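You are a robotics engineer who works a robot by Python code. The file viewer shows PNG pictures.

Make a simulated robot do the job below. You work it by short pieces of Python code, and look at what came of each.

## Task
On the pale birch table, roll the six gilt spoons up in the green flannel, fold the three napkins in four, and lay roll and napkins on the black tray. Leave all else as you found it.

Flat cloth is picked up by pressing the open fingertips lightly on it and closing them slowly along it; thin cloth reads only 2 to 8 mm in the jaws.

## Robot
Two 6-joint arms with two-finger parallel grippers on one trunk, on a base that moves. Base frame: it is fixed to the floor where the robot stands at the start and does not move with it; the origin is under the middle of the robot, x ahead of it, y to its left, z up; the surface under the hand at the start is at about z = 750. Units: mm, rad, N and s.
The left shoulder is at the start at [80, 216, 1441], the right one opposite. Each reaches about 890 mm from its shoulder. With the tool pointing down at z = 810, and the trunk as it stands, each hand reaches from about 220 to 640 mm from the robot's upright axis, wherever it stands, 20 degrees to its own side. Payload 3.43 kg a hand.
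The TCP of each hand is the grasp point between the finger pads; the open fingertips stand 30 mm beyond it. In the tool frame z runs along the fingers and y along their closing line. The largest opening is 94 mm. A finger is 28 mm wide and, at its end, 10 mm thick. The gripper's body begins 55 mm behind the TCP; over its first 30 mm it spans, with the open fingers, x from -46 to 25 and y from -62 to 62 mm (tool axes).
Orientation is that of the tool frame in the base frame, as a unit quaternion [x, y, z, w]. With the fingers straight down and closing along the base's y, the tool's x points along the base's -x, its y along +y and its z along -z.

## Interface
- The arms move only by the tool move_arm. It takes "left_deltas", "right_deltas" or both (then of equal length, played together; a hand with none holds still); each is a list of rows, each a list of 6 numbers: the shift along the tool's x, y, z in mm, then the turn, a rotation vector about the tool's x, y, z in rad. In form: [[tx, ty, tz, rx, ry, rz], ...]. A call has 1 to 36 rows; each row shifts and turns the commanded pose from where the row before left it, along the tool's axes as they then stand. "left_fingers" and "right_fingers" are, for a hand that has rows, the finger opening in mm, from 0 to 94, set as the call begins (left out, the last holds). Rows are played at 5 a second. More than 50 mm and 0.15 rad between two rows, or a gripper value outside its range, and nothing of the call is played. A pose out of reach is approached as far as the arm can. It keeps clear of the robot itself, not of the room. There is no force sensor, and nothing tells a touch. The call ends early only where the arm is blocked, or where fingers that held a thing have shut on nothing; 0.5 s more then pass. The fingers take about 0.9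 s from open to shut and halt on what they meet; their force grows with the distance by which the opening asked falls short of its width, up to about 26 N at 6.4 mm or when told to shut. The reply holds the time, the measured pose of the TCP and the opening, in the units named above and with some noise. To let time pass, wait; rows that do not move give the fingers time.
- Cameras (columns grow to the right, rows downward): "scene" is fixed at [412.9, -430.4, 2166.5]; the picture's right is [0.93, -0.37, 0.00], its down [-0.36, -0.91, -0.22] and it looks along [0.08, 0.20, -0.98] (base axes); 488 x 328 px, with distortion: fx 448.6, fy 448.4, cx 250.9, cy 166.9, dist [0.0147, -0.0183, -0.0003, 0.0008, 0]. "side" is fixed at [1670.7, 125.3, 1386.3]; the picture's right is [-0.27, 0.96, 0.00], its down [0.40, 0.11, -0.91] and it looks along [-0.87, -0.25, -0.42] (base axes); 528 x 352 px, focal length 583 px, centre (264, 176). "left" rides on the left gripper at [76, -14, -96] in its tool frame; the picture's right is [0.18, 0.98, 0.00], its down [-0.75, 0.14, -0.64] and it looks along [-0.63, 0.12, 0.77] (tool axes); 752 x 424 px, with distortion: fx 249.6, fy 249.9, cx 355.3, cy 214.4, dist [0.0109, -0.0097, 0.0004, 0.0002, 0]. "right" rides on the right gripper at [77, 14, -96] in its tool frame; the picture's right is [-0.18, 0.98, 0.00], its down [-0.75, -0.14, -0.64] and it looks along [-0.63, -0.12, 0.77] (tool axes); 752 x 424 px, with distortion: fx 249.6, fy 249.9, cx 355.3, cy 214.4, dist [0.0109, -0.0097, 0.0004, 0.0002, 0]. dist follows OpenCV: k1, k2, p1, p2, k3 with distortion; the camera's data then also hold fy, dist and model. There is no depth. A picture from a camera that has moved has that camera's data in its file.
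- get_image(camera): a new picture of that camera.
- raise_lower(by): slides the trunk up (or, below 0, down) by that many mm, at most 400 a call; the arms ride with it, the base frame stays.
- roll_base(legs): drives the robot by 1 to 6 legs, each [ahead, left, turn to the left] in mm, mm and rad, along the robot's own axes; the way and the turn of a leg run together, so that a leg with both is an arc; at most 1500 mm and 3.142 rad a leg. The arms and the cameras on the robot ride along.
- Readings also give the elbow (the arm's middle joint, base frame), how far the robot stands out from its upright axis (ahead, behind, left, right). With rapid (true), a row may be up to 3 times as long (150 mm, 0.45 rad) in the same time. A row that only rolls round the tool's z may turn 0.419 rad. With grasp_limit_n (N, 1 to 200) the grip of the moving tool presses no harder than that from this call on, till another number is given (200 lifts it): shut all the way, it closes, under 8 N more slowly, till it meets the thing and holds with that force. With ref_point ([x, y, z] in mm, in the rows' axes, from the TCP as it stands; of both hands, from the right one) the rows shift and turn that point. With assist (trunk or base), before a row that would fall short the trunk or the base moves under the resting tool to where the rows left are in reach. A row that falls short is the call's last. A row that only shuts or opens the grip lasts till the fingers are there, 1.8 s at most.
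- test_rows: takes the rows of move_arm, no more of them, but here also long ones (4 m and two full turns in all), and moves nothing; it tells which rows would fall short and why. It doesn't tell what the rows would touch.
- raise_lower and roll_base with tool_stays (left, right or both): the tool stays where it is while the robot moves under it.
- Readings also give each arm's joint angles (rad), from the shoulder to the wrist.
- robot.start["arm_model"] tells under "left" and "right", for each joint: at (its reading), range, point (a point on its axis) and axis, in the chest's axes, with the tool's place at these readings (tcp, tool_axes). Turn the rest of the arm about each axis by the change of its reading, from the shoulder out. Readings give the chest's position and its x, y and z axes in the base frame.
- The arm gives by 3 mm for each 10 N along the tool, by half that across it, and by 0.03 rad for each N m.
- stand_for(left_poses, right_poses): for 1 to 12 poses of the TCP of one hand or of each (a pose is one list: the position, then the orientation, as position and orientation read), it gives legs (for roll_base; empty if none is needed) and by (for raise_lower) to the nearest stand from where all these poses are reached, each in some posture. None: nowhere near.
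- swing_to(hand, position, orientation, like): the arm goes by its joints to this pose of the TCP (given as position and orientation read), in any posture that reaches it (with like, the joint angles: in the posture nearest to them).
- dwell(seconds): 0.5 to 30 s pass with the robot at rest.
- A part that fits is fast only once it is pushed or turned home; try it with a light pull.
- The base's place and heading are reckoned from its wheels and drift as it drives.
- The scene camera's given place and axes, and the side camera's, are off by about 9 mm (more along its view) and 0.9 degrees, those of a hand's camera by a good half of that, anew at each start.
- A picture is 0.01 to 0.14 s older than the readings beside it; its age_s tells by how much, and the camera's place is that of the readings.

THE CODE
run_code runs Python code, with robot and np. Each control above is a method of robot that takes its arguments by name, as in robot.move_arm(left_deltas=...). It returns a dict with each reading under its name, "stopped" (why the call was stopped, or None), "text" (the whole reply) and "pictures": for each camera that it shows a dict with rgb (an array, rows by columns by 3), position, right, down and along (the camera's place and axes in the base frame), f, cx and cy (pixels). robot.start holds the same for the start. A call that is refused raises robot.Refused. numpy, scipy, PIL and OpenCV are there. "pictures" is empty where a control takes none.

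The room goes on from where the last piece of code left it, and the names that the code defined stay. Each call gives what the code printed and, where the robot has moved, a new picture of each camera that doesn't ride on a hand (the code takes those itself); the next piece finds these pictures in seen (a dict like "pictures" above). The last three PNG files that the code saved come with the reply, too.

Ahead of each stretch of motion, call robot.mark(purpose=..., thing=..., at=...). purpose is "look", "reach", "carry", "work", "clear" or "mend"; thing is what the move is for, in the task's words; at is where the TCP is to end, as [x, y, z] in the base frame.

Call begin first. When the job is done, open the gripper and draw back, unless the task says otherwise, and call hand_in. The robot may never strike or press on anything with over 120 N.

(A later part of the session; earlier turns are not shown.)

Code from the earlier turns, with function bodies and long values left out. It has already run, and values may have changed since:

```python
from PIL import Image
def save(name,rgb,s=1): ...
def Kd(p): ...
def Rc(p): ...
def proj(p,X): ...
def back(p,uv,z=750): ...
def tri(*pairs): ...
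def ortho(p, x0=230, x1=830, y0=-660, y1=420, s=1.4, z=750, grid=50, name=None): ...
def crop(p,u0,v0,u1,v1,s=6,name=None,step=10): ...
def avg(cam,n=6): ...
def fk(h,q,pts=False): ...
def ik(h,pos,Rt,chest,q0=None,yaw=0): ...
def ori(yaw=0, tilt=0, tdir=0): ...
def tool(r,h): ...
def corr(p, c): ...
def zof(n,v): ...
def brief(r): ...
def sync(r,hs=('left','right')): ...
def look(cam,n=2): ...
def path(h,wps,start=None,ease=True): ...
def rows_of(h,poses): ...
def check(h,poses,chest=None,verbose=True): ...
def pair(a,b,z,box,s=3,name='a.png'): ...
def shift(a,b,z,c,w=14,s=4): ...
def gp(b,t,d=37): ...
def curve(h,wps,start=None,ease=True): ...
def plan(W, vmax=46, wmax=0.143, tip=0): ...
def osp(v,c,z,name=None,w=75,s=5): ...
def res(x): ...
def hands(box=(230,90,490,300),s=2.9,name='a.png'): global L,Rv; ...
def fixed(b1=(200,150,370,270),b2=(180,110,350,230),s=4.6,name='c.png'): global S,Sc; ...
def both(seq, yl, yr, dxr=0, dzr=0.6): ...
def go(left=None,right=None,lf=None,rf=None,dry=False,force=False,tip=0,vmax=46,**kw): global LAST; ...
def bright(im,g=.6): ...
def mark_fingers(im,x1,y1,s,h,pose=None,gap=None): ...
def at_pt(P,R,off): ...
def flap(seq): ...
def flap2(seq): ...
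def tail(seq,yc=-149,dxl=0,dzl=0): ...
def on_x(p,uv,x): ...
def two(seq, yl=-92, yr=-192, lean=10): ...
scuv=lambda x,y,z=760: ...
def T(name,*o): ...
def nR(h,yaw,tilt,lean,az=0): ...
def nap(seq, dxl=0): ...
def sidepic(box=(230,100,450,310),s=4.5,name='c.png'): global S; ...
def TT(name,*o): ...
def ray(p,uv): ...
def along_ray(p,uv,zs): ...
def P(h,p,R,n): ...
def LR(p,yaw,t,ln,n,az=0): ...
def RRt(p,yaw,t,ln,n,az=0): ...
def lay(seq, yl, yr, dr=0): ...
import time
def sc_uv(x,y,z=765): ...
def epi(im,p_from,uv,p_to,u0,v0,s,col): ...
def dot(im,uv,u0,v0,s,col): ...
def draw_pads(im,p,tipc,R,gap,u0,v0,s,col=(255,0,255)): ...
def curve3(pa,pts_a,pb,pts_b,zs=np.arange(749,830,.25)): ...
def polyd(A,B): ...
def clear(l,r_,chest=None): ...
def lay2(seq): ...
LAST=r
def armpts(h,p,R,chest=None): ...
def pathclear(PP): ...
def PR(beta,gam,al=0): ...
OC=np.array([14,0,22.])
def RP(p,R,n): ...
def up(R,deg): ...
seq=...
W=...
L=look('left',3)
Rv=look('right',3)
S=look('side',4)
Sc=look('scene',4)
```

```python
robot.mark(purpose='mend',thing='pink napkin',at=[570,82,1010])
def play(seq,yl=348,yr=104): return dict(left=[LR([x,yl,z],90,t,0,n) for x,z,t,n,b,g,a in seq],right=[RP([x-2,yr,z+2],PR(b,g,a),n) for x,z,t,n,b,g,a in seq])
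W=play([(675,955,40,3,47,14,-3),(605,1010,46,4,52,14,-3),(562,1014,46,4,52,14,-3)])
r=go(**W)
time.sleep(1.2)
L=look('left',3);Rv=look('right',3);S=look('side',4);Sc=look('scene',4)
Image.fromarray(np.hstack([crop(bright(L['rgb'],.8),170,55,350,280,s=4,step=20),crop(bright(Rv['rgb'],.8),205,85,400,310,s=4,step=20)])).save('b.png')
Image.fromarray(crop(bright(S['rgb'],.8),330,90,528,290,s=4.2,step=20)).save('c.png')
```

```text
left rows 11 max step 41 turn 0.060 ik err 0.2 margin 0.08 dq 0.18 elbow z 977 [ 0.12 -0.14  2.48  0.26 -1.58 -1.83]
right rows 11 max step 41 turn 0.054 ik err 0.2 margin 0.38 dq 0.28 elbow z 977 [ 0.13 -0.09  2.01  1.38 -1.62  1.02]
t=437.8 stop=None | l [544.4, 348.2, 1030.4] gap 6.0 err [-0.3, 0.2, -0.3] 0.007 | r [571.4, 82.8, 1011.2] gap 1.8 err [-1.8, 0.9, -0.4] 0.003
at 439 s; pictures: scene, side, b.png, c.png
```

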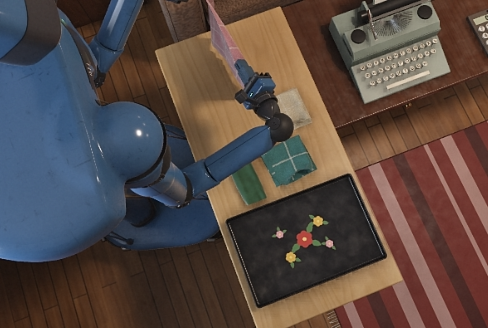

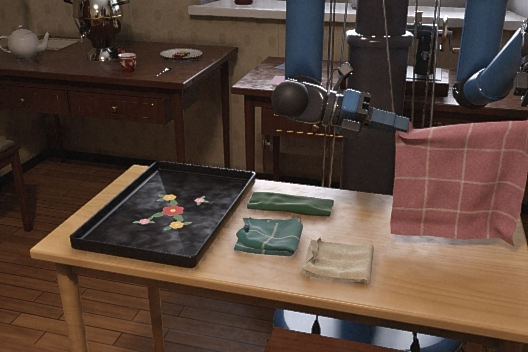

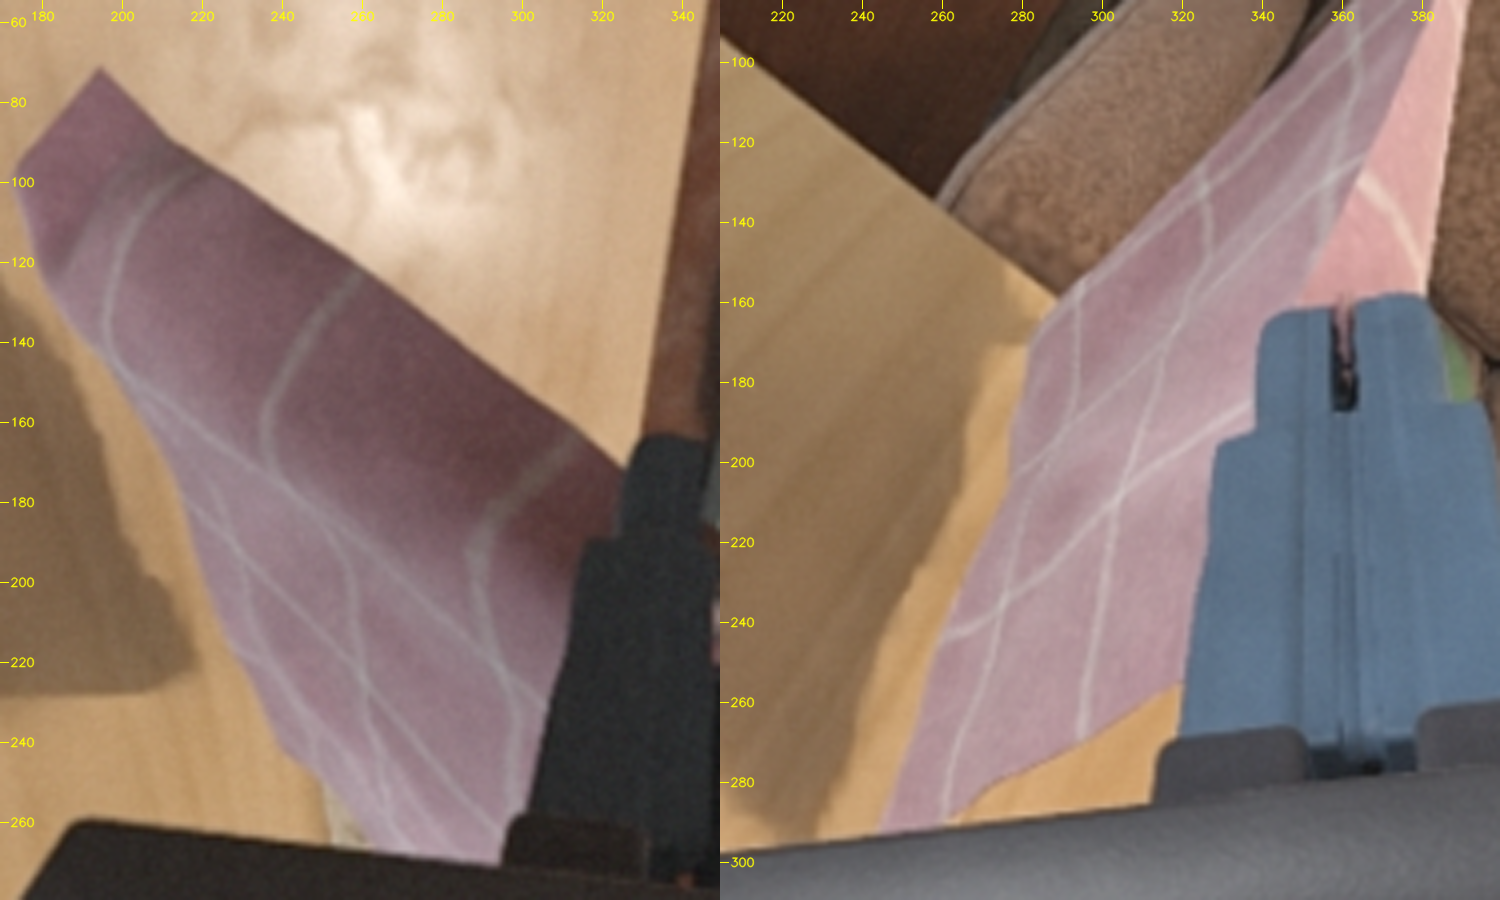

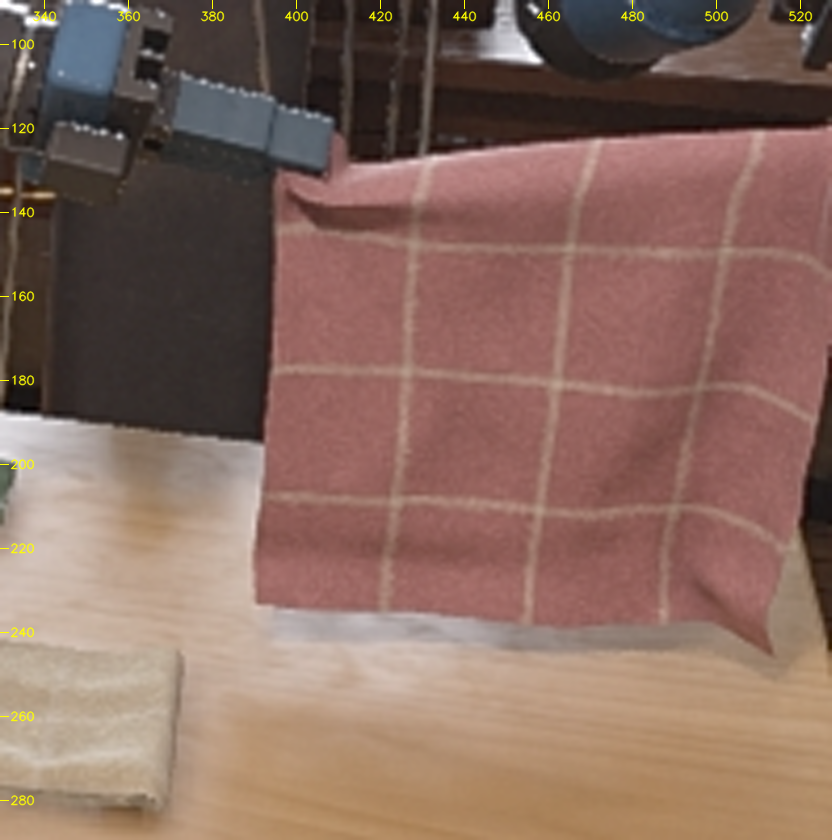

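```python
L=look('left',3);S=look('side',4);Rv=look('right',3)
G=tool(LAST,'left')[0]+tool(LAST,'left')[1]@np.array([8,0,9])
TT('corner',(L,(194.5,71)),(S,(513.5,245.5)))
TT('hem kink',(L,(173.5,97)),(S,(499,237.5)))
TT('s3 hem',(L,(181,124)),(S,(487.5,237.5)))
TT('side stripe',(L,(219,97)),(S,(517,220.5)))
TT('side stripe2',(L,(259.5,122)),(S,(522.5,189)))
TT('x31',(L,(198,145)),(S,(490,210.5)))
TT('hem s1',(Rv,(260.5,244)),(S,(421,234.5)))
TT('x11',(Rv,(275.5,235)),(S,(423.5,208)))
TT('hem s2',(Rv,(277,202)),(S,(455,237)))
Image.fromarray(np.hstack([crop(bright(L['rgb'],.7),160,55,250,165,s=8,step=10),crop(bright(S['rgb'],.7),470,195,528,260,s=13.54,step=10)[:880]])).save('a.png')
```

```text
corner [567.1 346.5 774.1] res [0.6, 0.3] d 251.0
hem kink [542.2 321.3 774.2] res [1.1, 0.5] d 252.0
s3 hem [544.  295.7 773.4] res [2.4, 1.1] d 258.0
side stripe [566.1 341.7 831.4] res [1.6, 0.7] d 194.0
side stripe2 [568.1 342.1 900.5] res [1.4, 0.6] d 126.0
x31 [538.8 295.  831.8] res [0.9, 0.4] d 202.0
hem s1 [570.9 169.3 776.8] res [3.9, 2.4] d 311.0
x11 [570.6 162.  834.9] res [0.9, 0.5] d 272.0
hem s2 [560.2 239.2 778.5] res [5.2, 3.5] d 272.0
at 439 s; pictures: a.png
```

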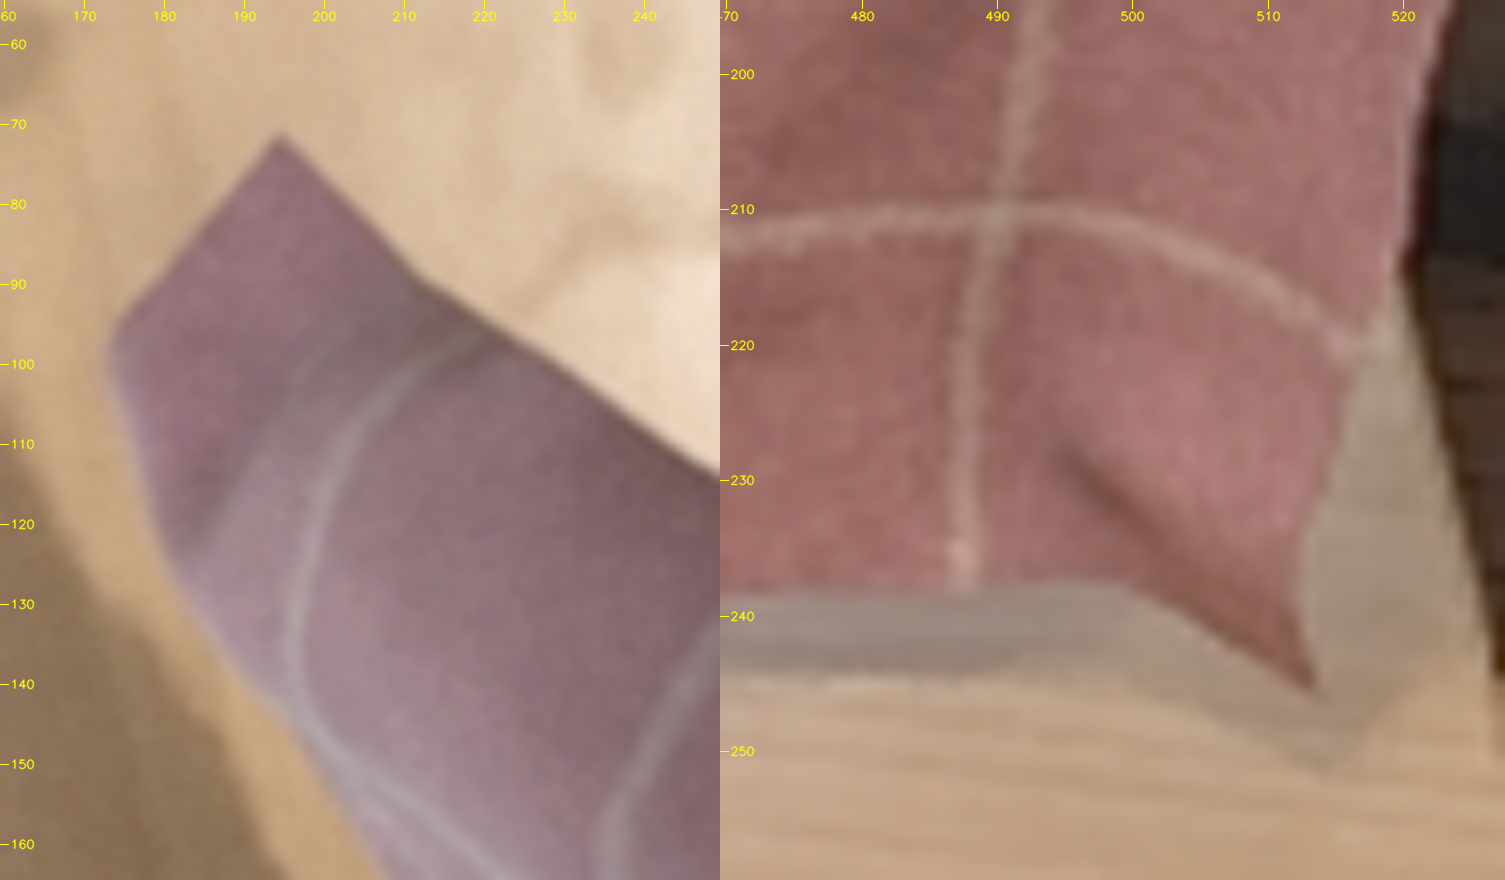

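```python
robot.mark(purpose='work',thing='pink napkin',at=[745,80,885])
r=go(**play([(588,993,46,2,52,14,-3),(628,979,45,3,52,14,-3),(668,962,42,3,50,14,-3)]))
time.sleep(.3)
L=look('left',3);Rv=look('right',3);S=look('side',4);Sc=look('scene',4)
Image.fromarray(np.hstack([ortho(L,540,790,60,390,s=2.2,z=751,grid=20),ortho(Rv,540,790,60,390,s=2.2,z=751,grid=20)])).save('a.png')
Image.fromarray(crop(bright(S['rgb'],.8),330,130,528,300,s=4.2,step=20)).save('c.png')
```

```text
left rows 8 max step 20 turn 0.023 ik err 0.1 margin 0.12 dq 0.07 elbow z 977 [-0.    0.09  2.08  0.17 -1.46 -1.78]
right rows 8 max step 20 turn 0.017 ik err 0.1 margin 0.39 dq 0.08 elbow z 977 [ 0.16  0.18  1.52  1.39 -1.61  0.84]
t=441.0 stop=None | l [652.4, 348.1, 979.3] gap 6.0 err [0.5, 0.1, -0.5] 0.002 | r [678.0, 82.3, 958.7] gap 1.8 err [-1.0, 0.4, -0.4] 0.007
at 441 s; pictures: scene, side, a.png, c.png
```

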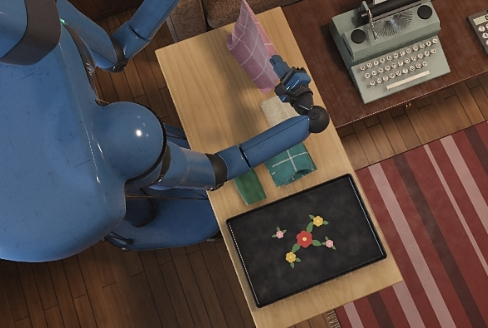

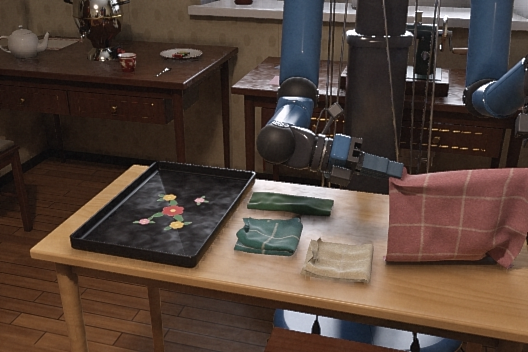

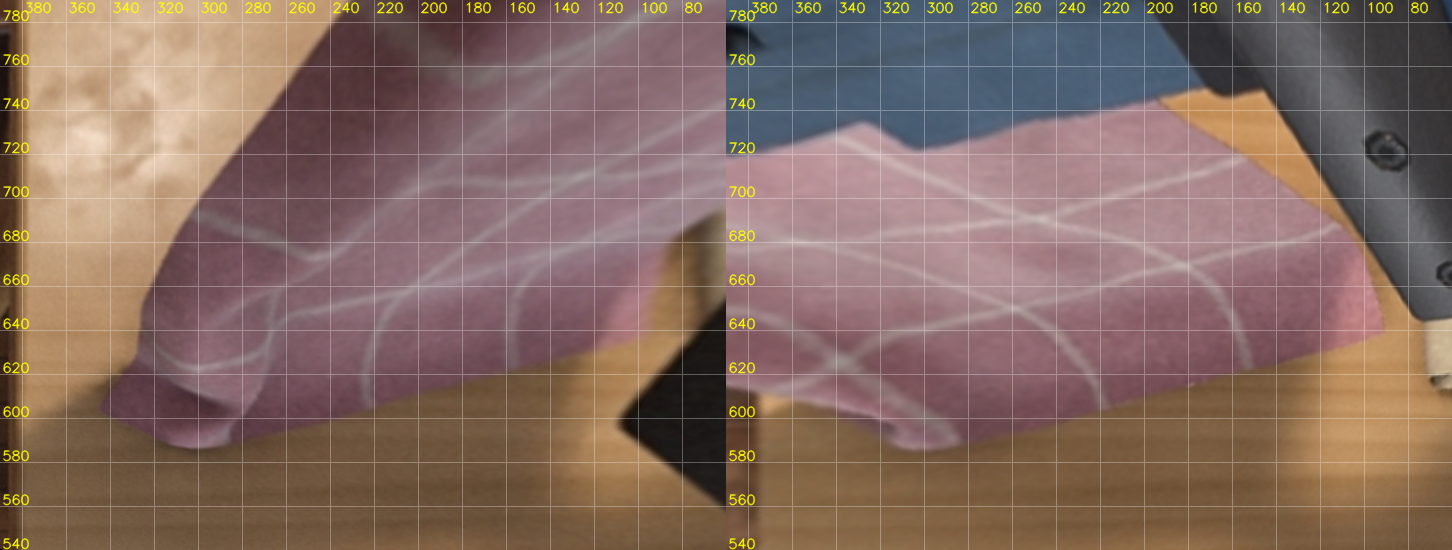

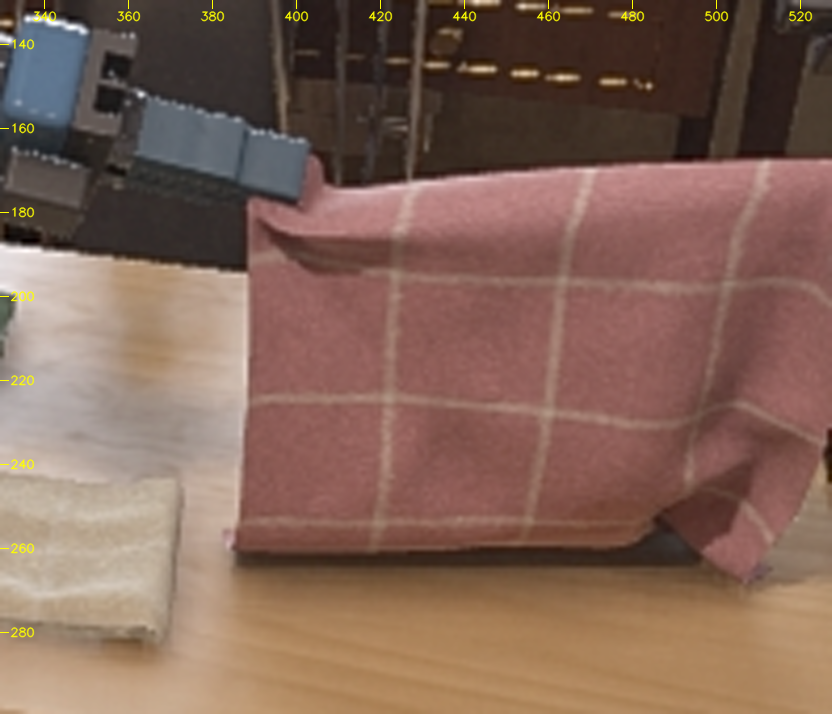

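```python
L=look('left',4);Sc=look('scene',5)
Image.fromarray(crop(bright(L['rgb'],.6),60,40,330,290,s=3.8,step=20)).save('a.png')
Image.fromarray(crop(bright(Sc['rgb'],.7),210,0,300,100,s=9,step=10)).save('b.png')
```

```text
at 441 s; pictures: a.png, b.png
```

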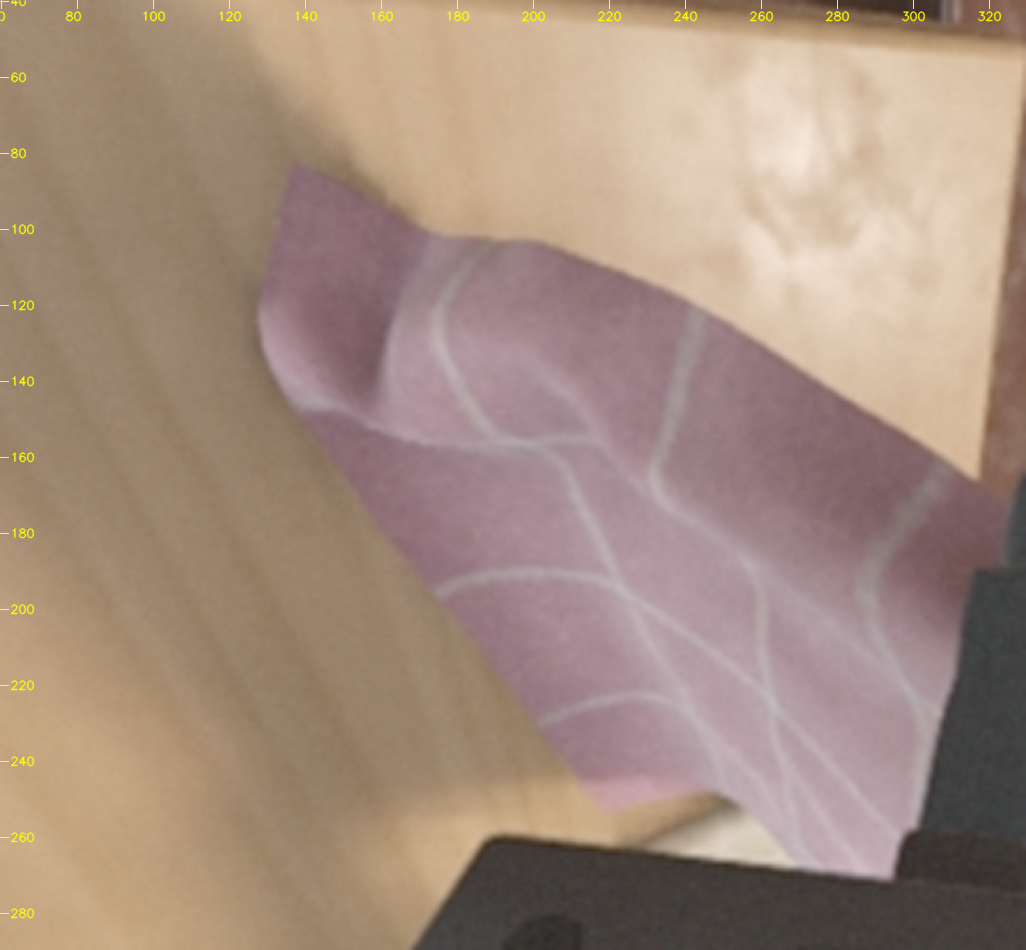

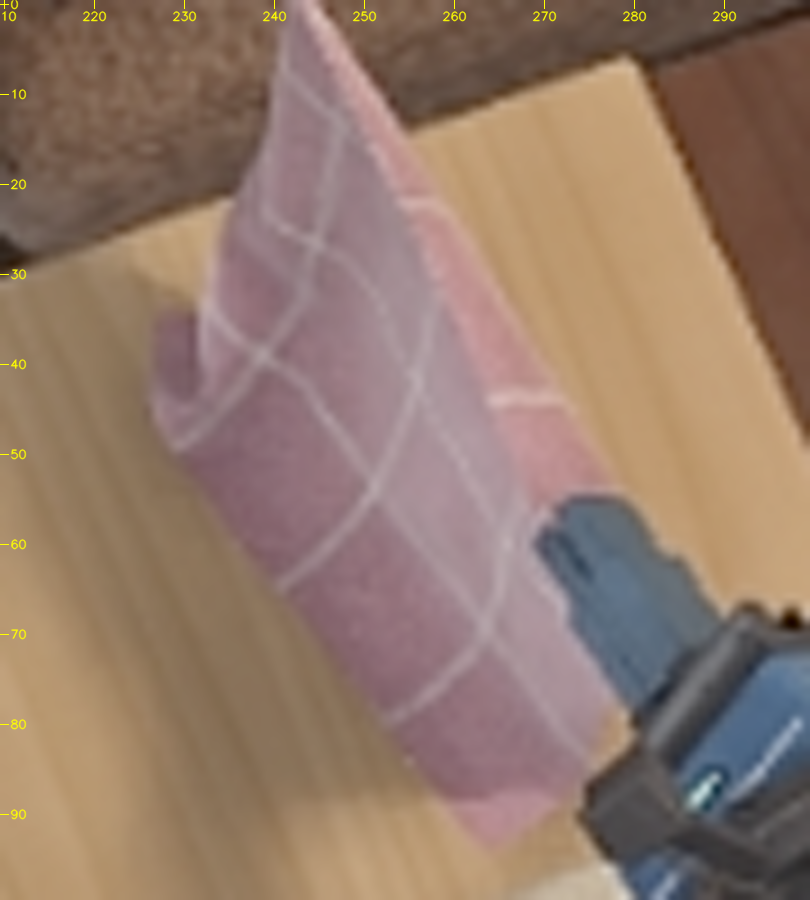

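```python
W=dict(left=[LR([725,350,950],90,38,0,3),LR([762,350,922],90,34,0,3),LR([770,350,886],90,32,0,3)],
       right=[RP([700,106,946],PR(47,14,-3),3),RP([732,106,918],PR(44,15,-4),3),RP([752,106,886],PR(40,15,-5),3)])
r=go(**W)
time.sleep(.3)
L=look('left',3);Rv=look('right',3);S=look('side',4);Sc=look('scene',4)
Image.fromarray(np.hstack([ortho(L,560,810,60,390,s=2.2,z=751,grid=20),ortho(Rv,560,810,60,390,s=2.2,z=751,grid=20)])).save('a.png')
ortho(Sc,560,810,60,390,s=2.6,z=751,grid=20,name='b.png')
Image.fromarray(crop(bright(S['rgb'],.8),330,150,528,320,s=4.2,step=20)).save('c.png')
```

```text
left rows 9 max step 25 turn 0.028 ik err 0.1 margin 0.53 dq 0.10 elbow z 986 [-0.06  0.38  1.5   0.1  -1.33 -1.75]
right rows 9 max step 16 turn 0.030 ik err 0.1 margin 0.40 dq 0.14 elbow z 994 [ 0.17  0.55  0.69  1.4  -1.55  0.56]
t=443.6 stop=None | l [757.1, 349.8, 905.6] gap 6.0 err [-0.2, -0.2, -0.8] 0.007 | r [762.4, 83.9, 878.7] gap 1.8 err [-1.1, 0.2, -0.2] 0.003
at 444 s; pictures: scene, side, a.png, b.png, c.png
```

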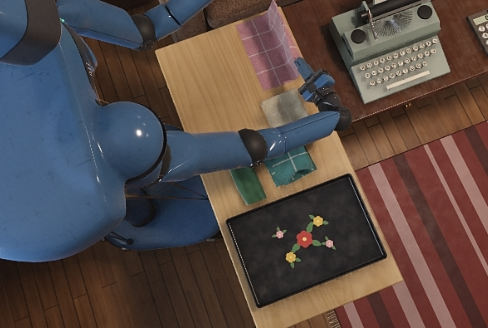

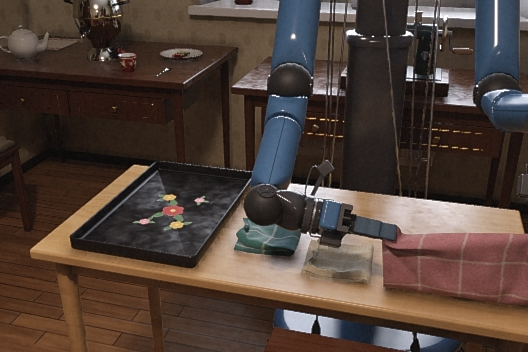

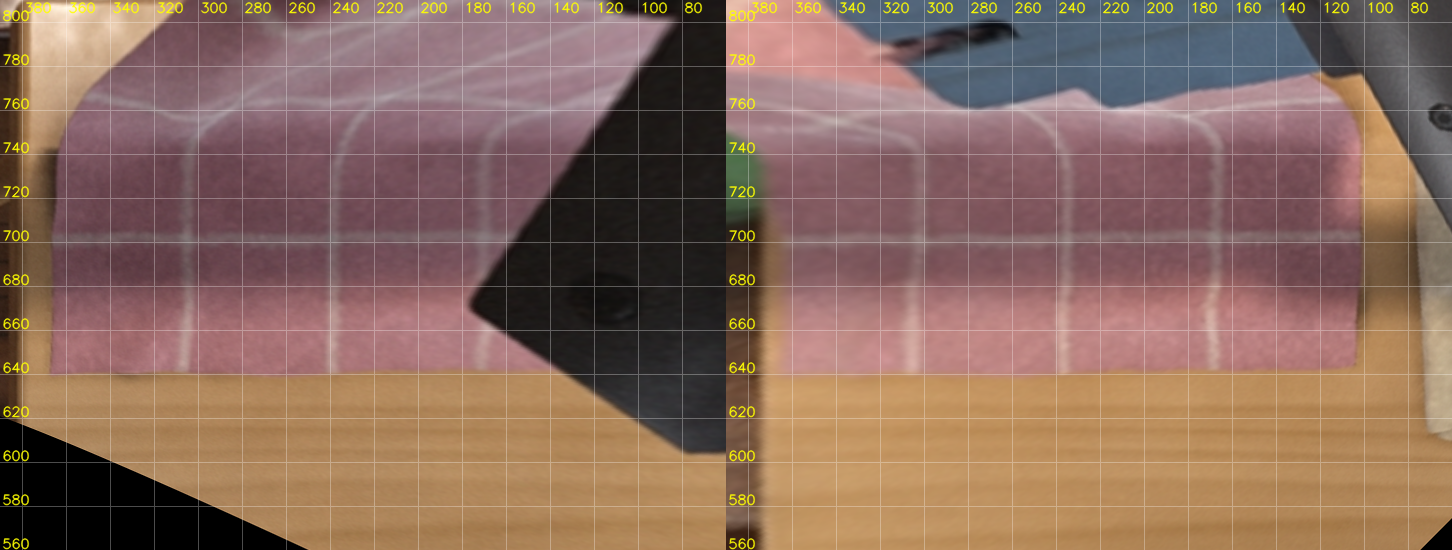

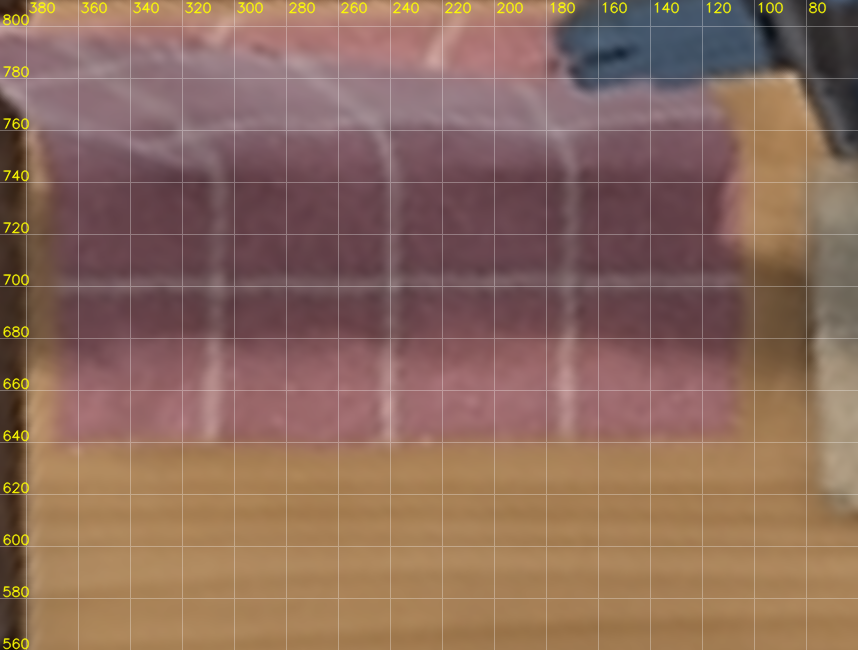

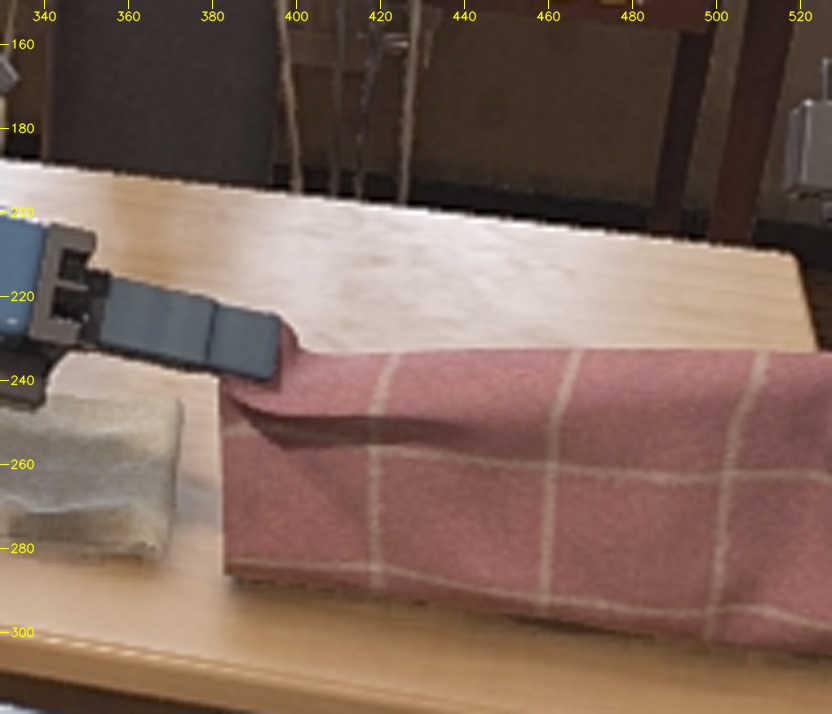

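```python
robot.mark(purpose='work',thing='pink napkin',at=[670,95,790])
W=dict(left=[LR([737,353,864],90,36,0,4),LR([700,356,830],90,40,0,4),LR([679,358,796],90,42,0,4),LR([672,358,773],90,42,0,2)],
       right=[RP([726,109,864],PR(56,26,-1),4),RP([689,111,829],PR(70,39,4),4),RP([666,113,795],PR(81,48,8),4),RP([658,113,772],PR(85,51,10),2)])
PP=go(**W,dry=True)
p,R=PP['right'][-1]
for q in ([-14,10,30],[-14,-10,30],[-46,62,-55],[-46,-62,-55],[25,-62,-55],[25,62,-55]): print(q,(p+R@np.array(q,float)).round())
r=go(**W)
time.sleep(.3)
L=look('left',3);Rv=look('right',3);S=look('side',4);Sc=look('scene',4)
Image.fromarray(np.hstack([crop(bright(L['rgb'],.8),250,90,450,290,s=4,step=20),crop(bright(Rv['rgb'],.8),260,60,460,260,s=4,step=20)])).save('a.png')
ortho(Sc,580,810,60,390,s=2.8,z=753,grid=20,name='b.png')
Image.fromarray(crop(bright(S['rgb'],.8),330,200,528,320,s=5,step=20)).save('c.png')
```

```text
left rows 14 max step 15 turn 0.023 ik err 0.2 margin 0.69 dq 0.05 elbow z 979 [ 0.02  0.01  1.56  0.24 -0.87 -1.93]
right rows 14 max step 14 turn 0.122 ik err 0.2 margin 0.38 dq 0.07 elbow z 1004 [-0.05  0.29  1.22  0.69 -1.51  0.11]
14 rows: every row is in reach
[-14, 10, 30] [683. 130. 770.]
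[-14, -10, 30] [685. 115. 757.]
[-46, 62, -55] [725. 125. 865.]
[-46, -62, -55] [735.  29. 788.]
[25, -62, -55] [666.  16. 794.]
[25, 62, -55] [656. 112. 871.]
left rows 14 max step 15 turn 0.023 ik err 0.2 margin 0.69 dq 0.05 elbow z 979 [ 0.02  0.01  1.56  0.24 -0.87 -1.93]
right rows 14 max step 14 turn 0.122 ik err 0.2 margin 0.38 dq 0.07 elbow z 1004 [-0.05  0.29  1.22  0.69 -1.51  0.11]
t=446.9 stop=None | l [655.9, 357.8, 790.4] gap 6.0 err [-0.0, -0.2, -0.4] 0.007 | r [674.7, 102.3, 787.7] gap 1.8 err [-0.9, 0.3, -0.1] 0.004
at 447 s; pictures: scene, side, a.png, b.png, c.png
```

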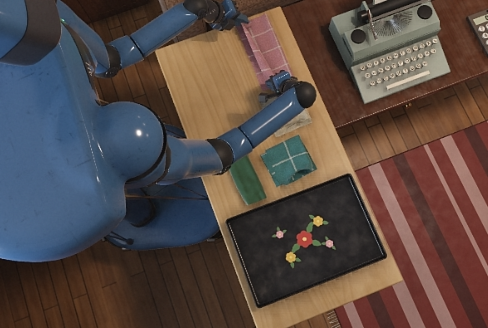

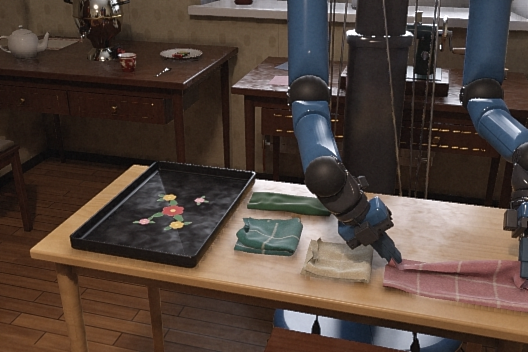

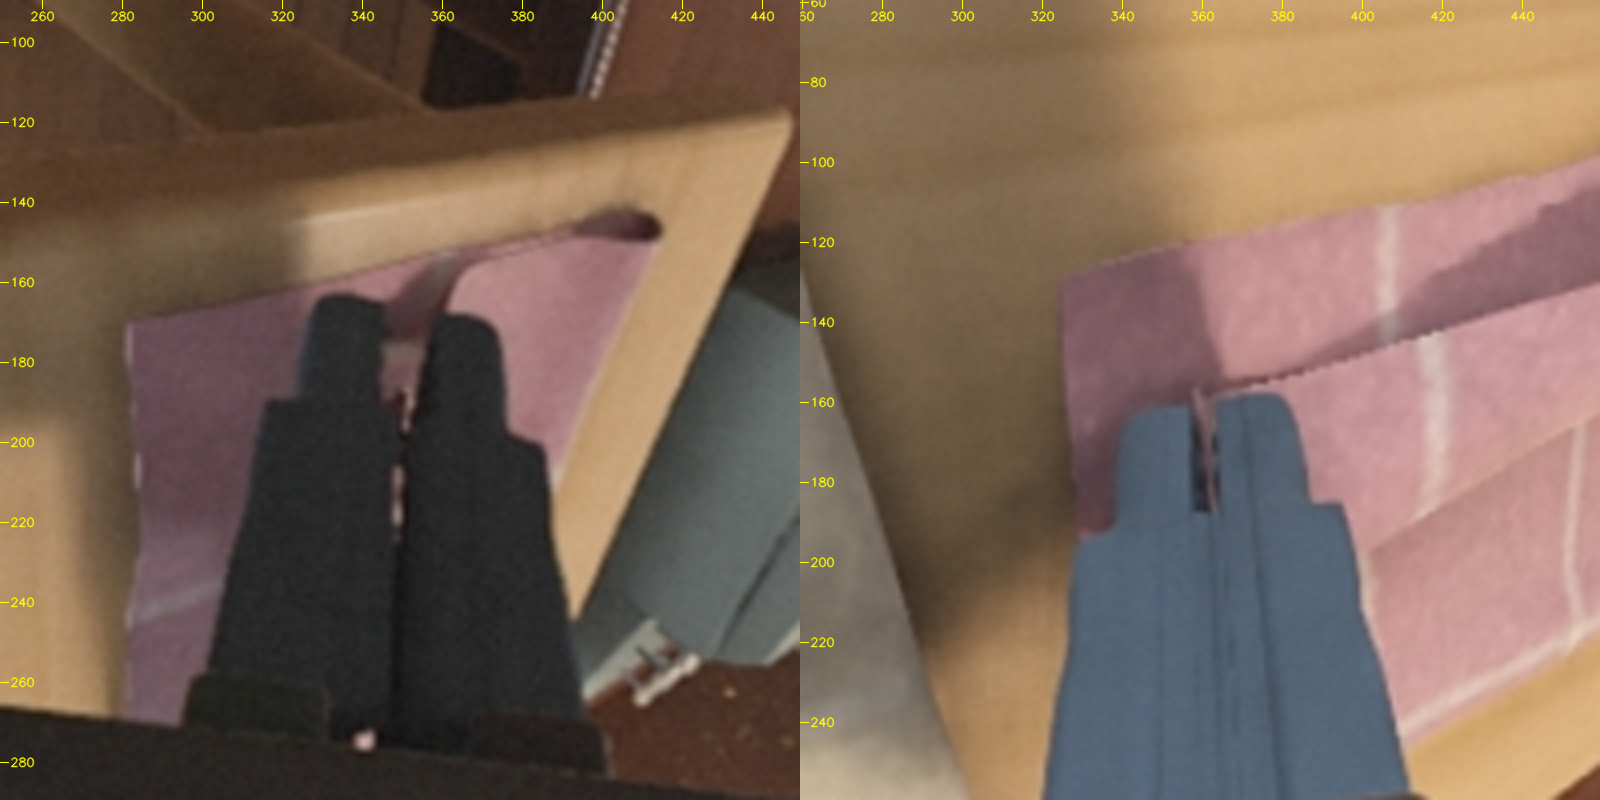

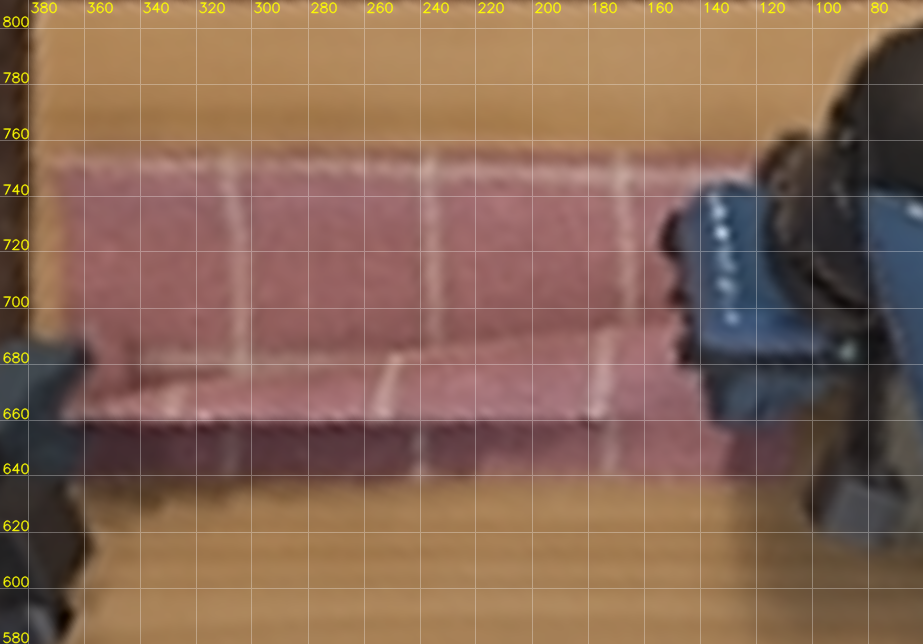

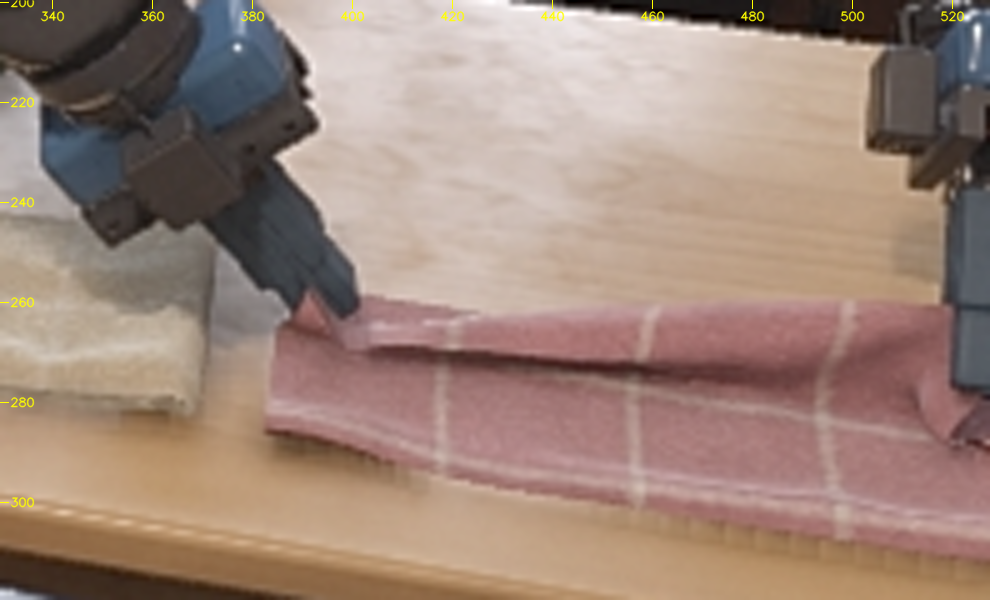

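```python
robot.mark(purpose='clear',thing='pink napkin',at=[640,90,840])
r=go(left=[LR([671,358,774],90,42,0,2)],right=[RP([656,112,774],PR(85,51,10),2)],lf=18,rf=15,grasp_limit_n=200)
r=go(left=[LR([649,358,786],90,40,0,2),LR([634,350,825],90,28,0,3)],right=[RP([646,92,785],PR(86,53,8),2),RP([632,96,822],PR(92,66,0),3)])
time.sleep(.3)
L=look('left',3);Rv=look('right',3);S=look('side',4);Sc=look('scene',4)
Image.fromarray(np.hstack([crop(bright(L['rgb'],.8),250,70,450,290,s=4,step=20),crop(bright(Rv['rgb'],.8),300,70,560,290,s=4,step=20)])).save('a.png')
ortho(Sc,580,810,60,390,s=2.8,z=753,grid=20,name='b.png')
Image.fromarray(crop(bright(S['rgb'],.8),350,220,528,320,s=6,step=20)).save('c.png')
```

```text
t=447.9 stop=None | l [655.1, 358.2, 790.9] gap 18.0 err [0.2, 0.2, -0.9] 0.007 | r [672.9, 101.2, 789.4] gap 14.8 err [-0.7, 0.2, -0.4] 0.004
t=449.5 stop=None | l [623.2, 350.4, 845.7] gap 18.0 err [0.5, 0.4, -0.5] 0.005 | r [644.8, 87.7, 842.0] gap 14.8 err [-0.5, 0.6, -0.6] 0.005
at 449 s; pictures: scene, side, a.png, b.png, c.png
```

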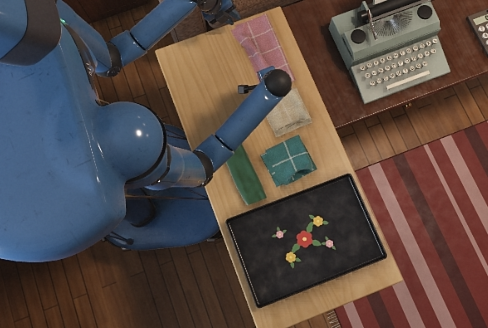

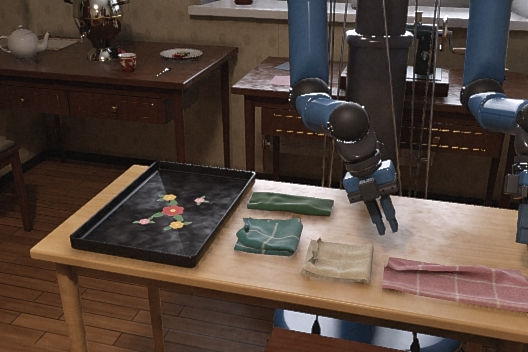

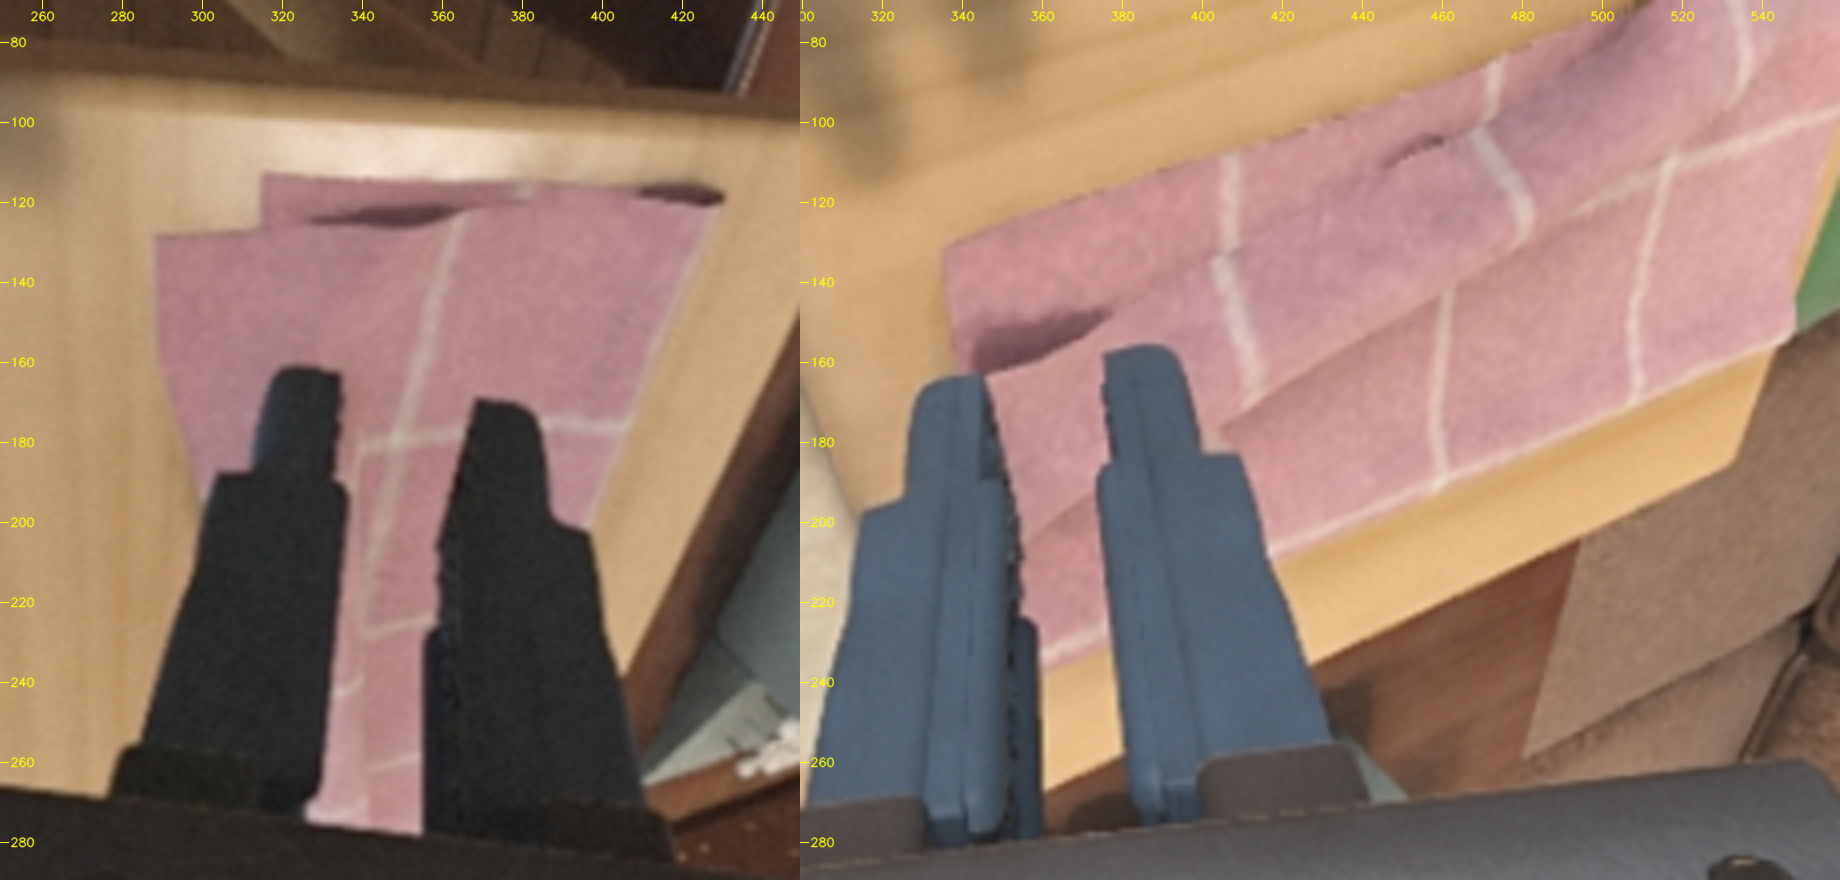

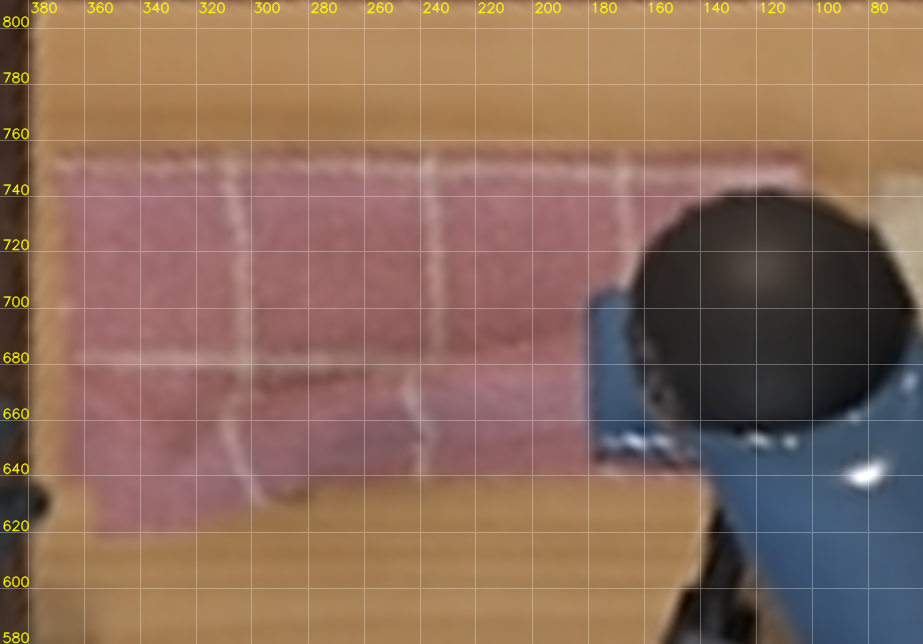

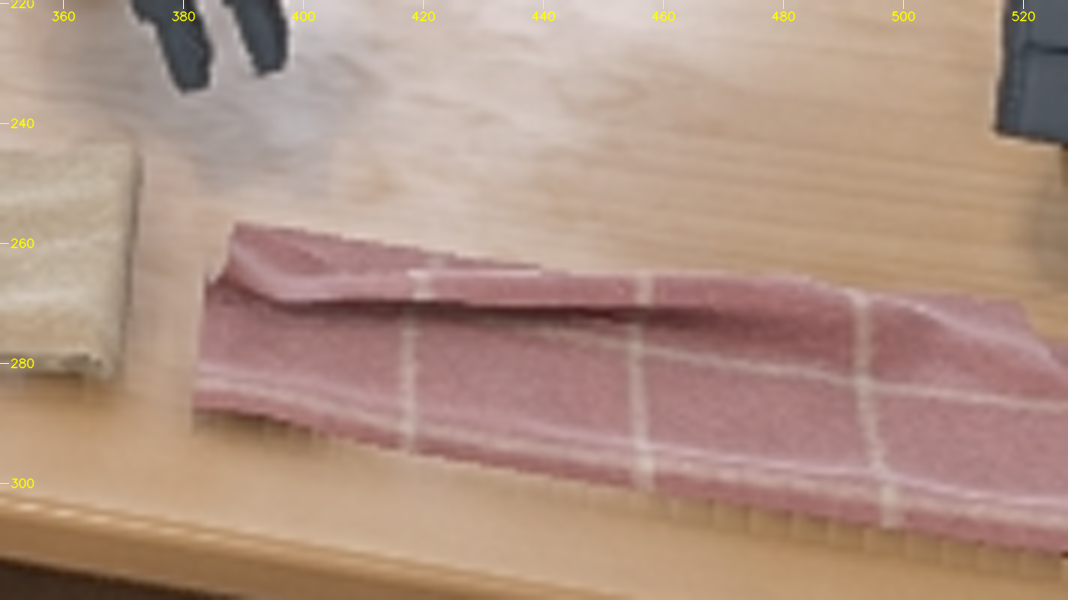

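```python
robot.mark(purpose='mend',thing='pink napkin',at=[691,138,781])
Rl=nR('left',90,0,0);Rr=nR('right',90,0,0)
r=go(left=[([670,335,808],nR('left',90,10,0),6),([695,322,785],Rl,5)],right=[([670,120,808],nR('right',50,4,8),6),([692,138,785],Rr,5)],rf=30,tip=30)
Rv=look('right',3);L=look('left',3)
o=ortho(Rv,610,790,80,260,s=4.5,z=758,grid=10);mark_fingers(o,790,260,4.5,'right')
Image.fromarray(np.hstack([o,crop(Rv,250,80,452,282,s=4.01,step=20)[:810]])).save('a.png')
```

```text
left rows 13 max step 8 turn 0.051 ik err 0.1 margin 0.37 dq 0.08 elbow z 981 [-0.13  0.5   1.13 -0.   -1.62 -1.69]
right rows 13 max step 8 turn 0.143 ik err 0.1 margin 0.32 dq 0.14 elbow z 986 [-0.37  0.44  1.22  0.   -1.66 -0.95]
t=452.6 stop=None | l [695.0, 322.0, 814.5] gap 18.0 err [0.0, 0.0, -0.5] 0.000 | r [691.5, 138.1, 814.9] gap 29.8 err [-0.5, 0.1, -0.1] 0.004
at 453 s; pictures: scene, side, a.png
```

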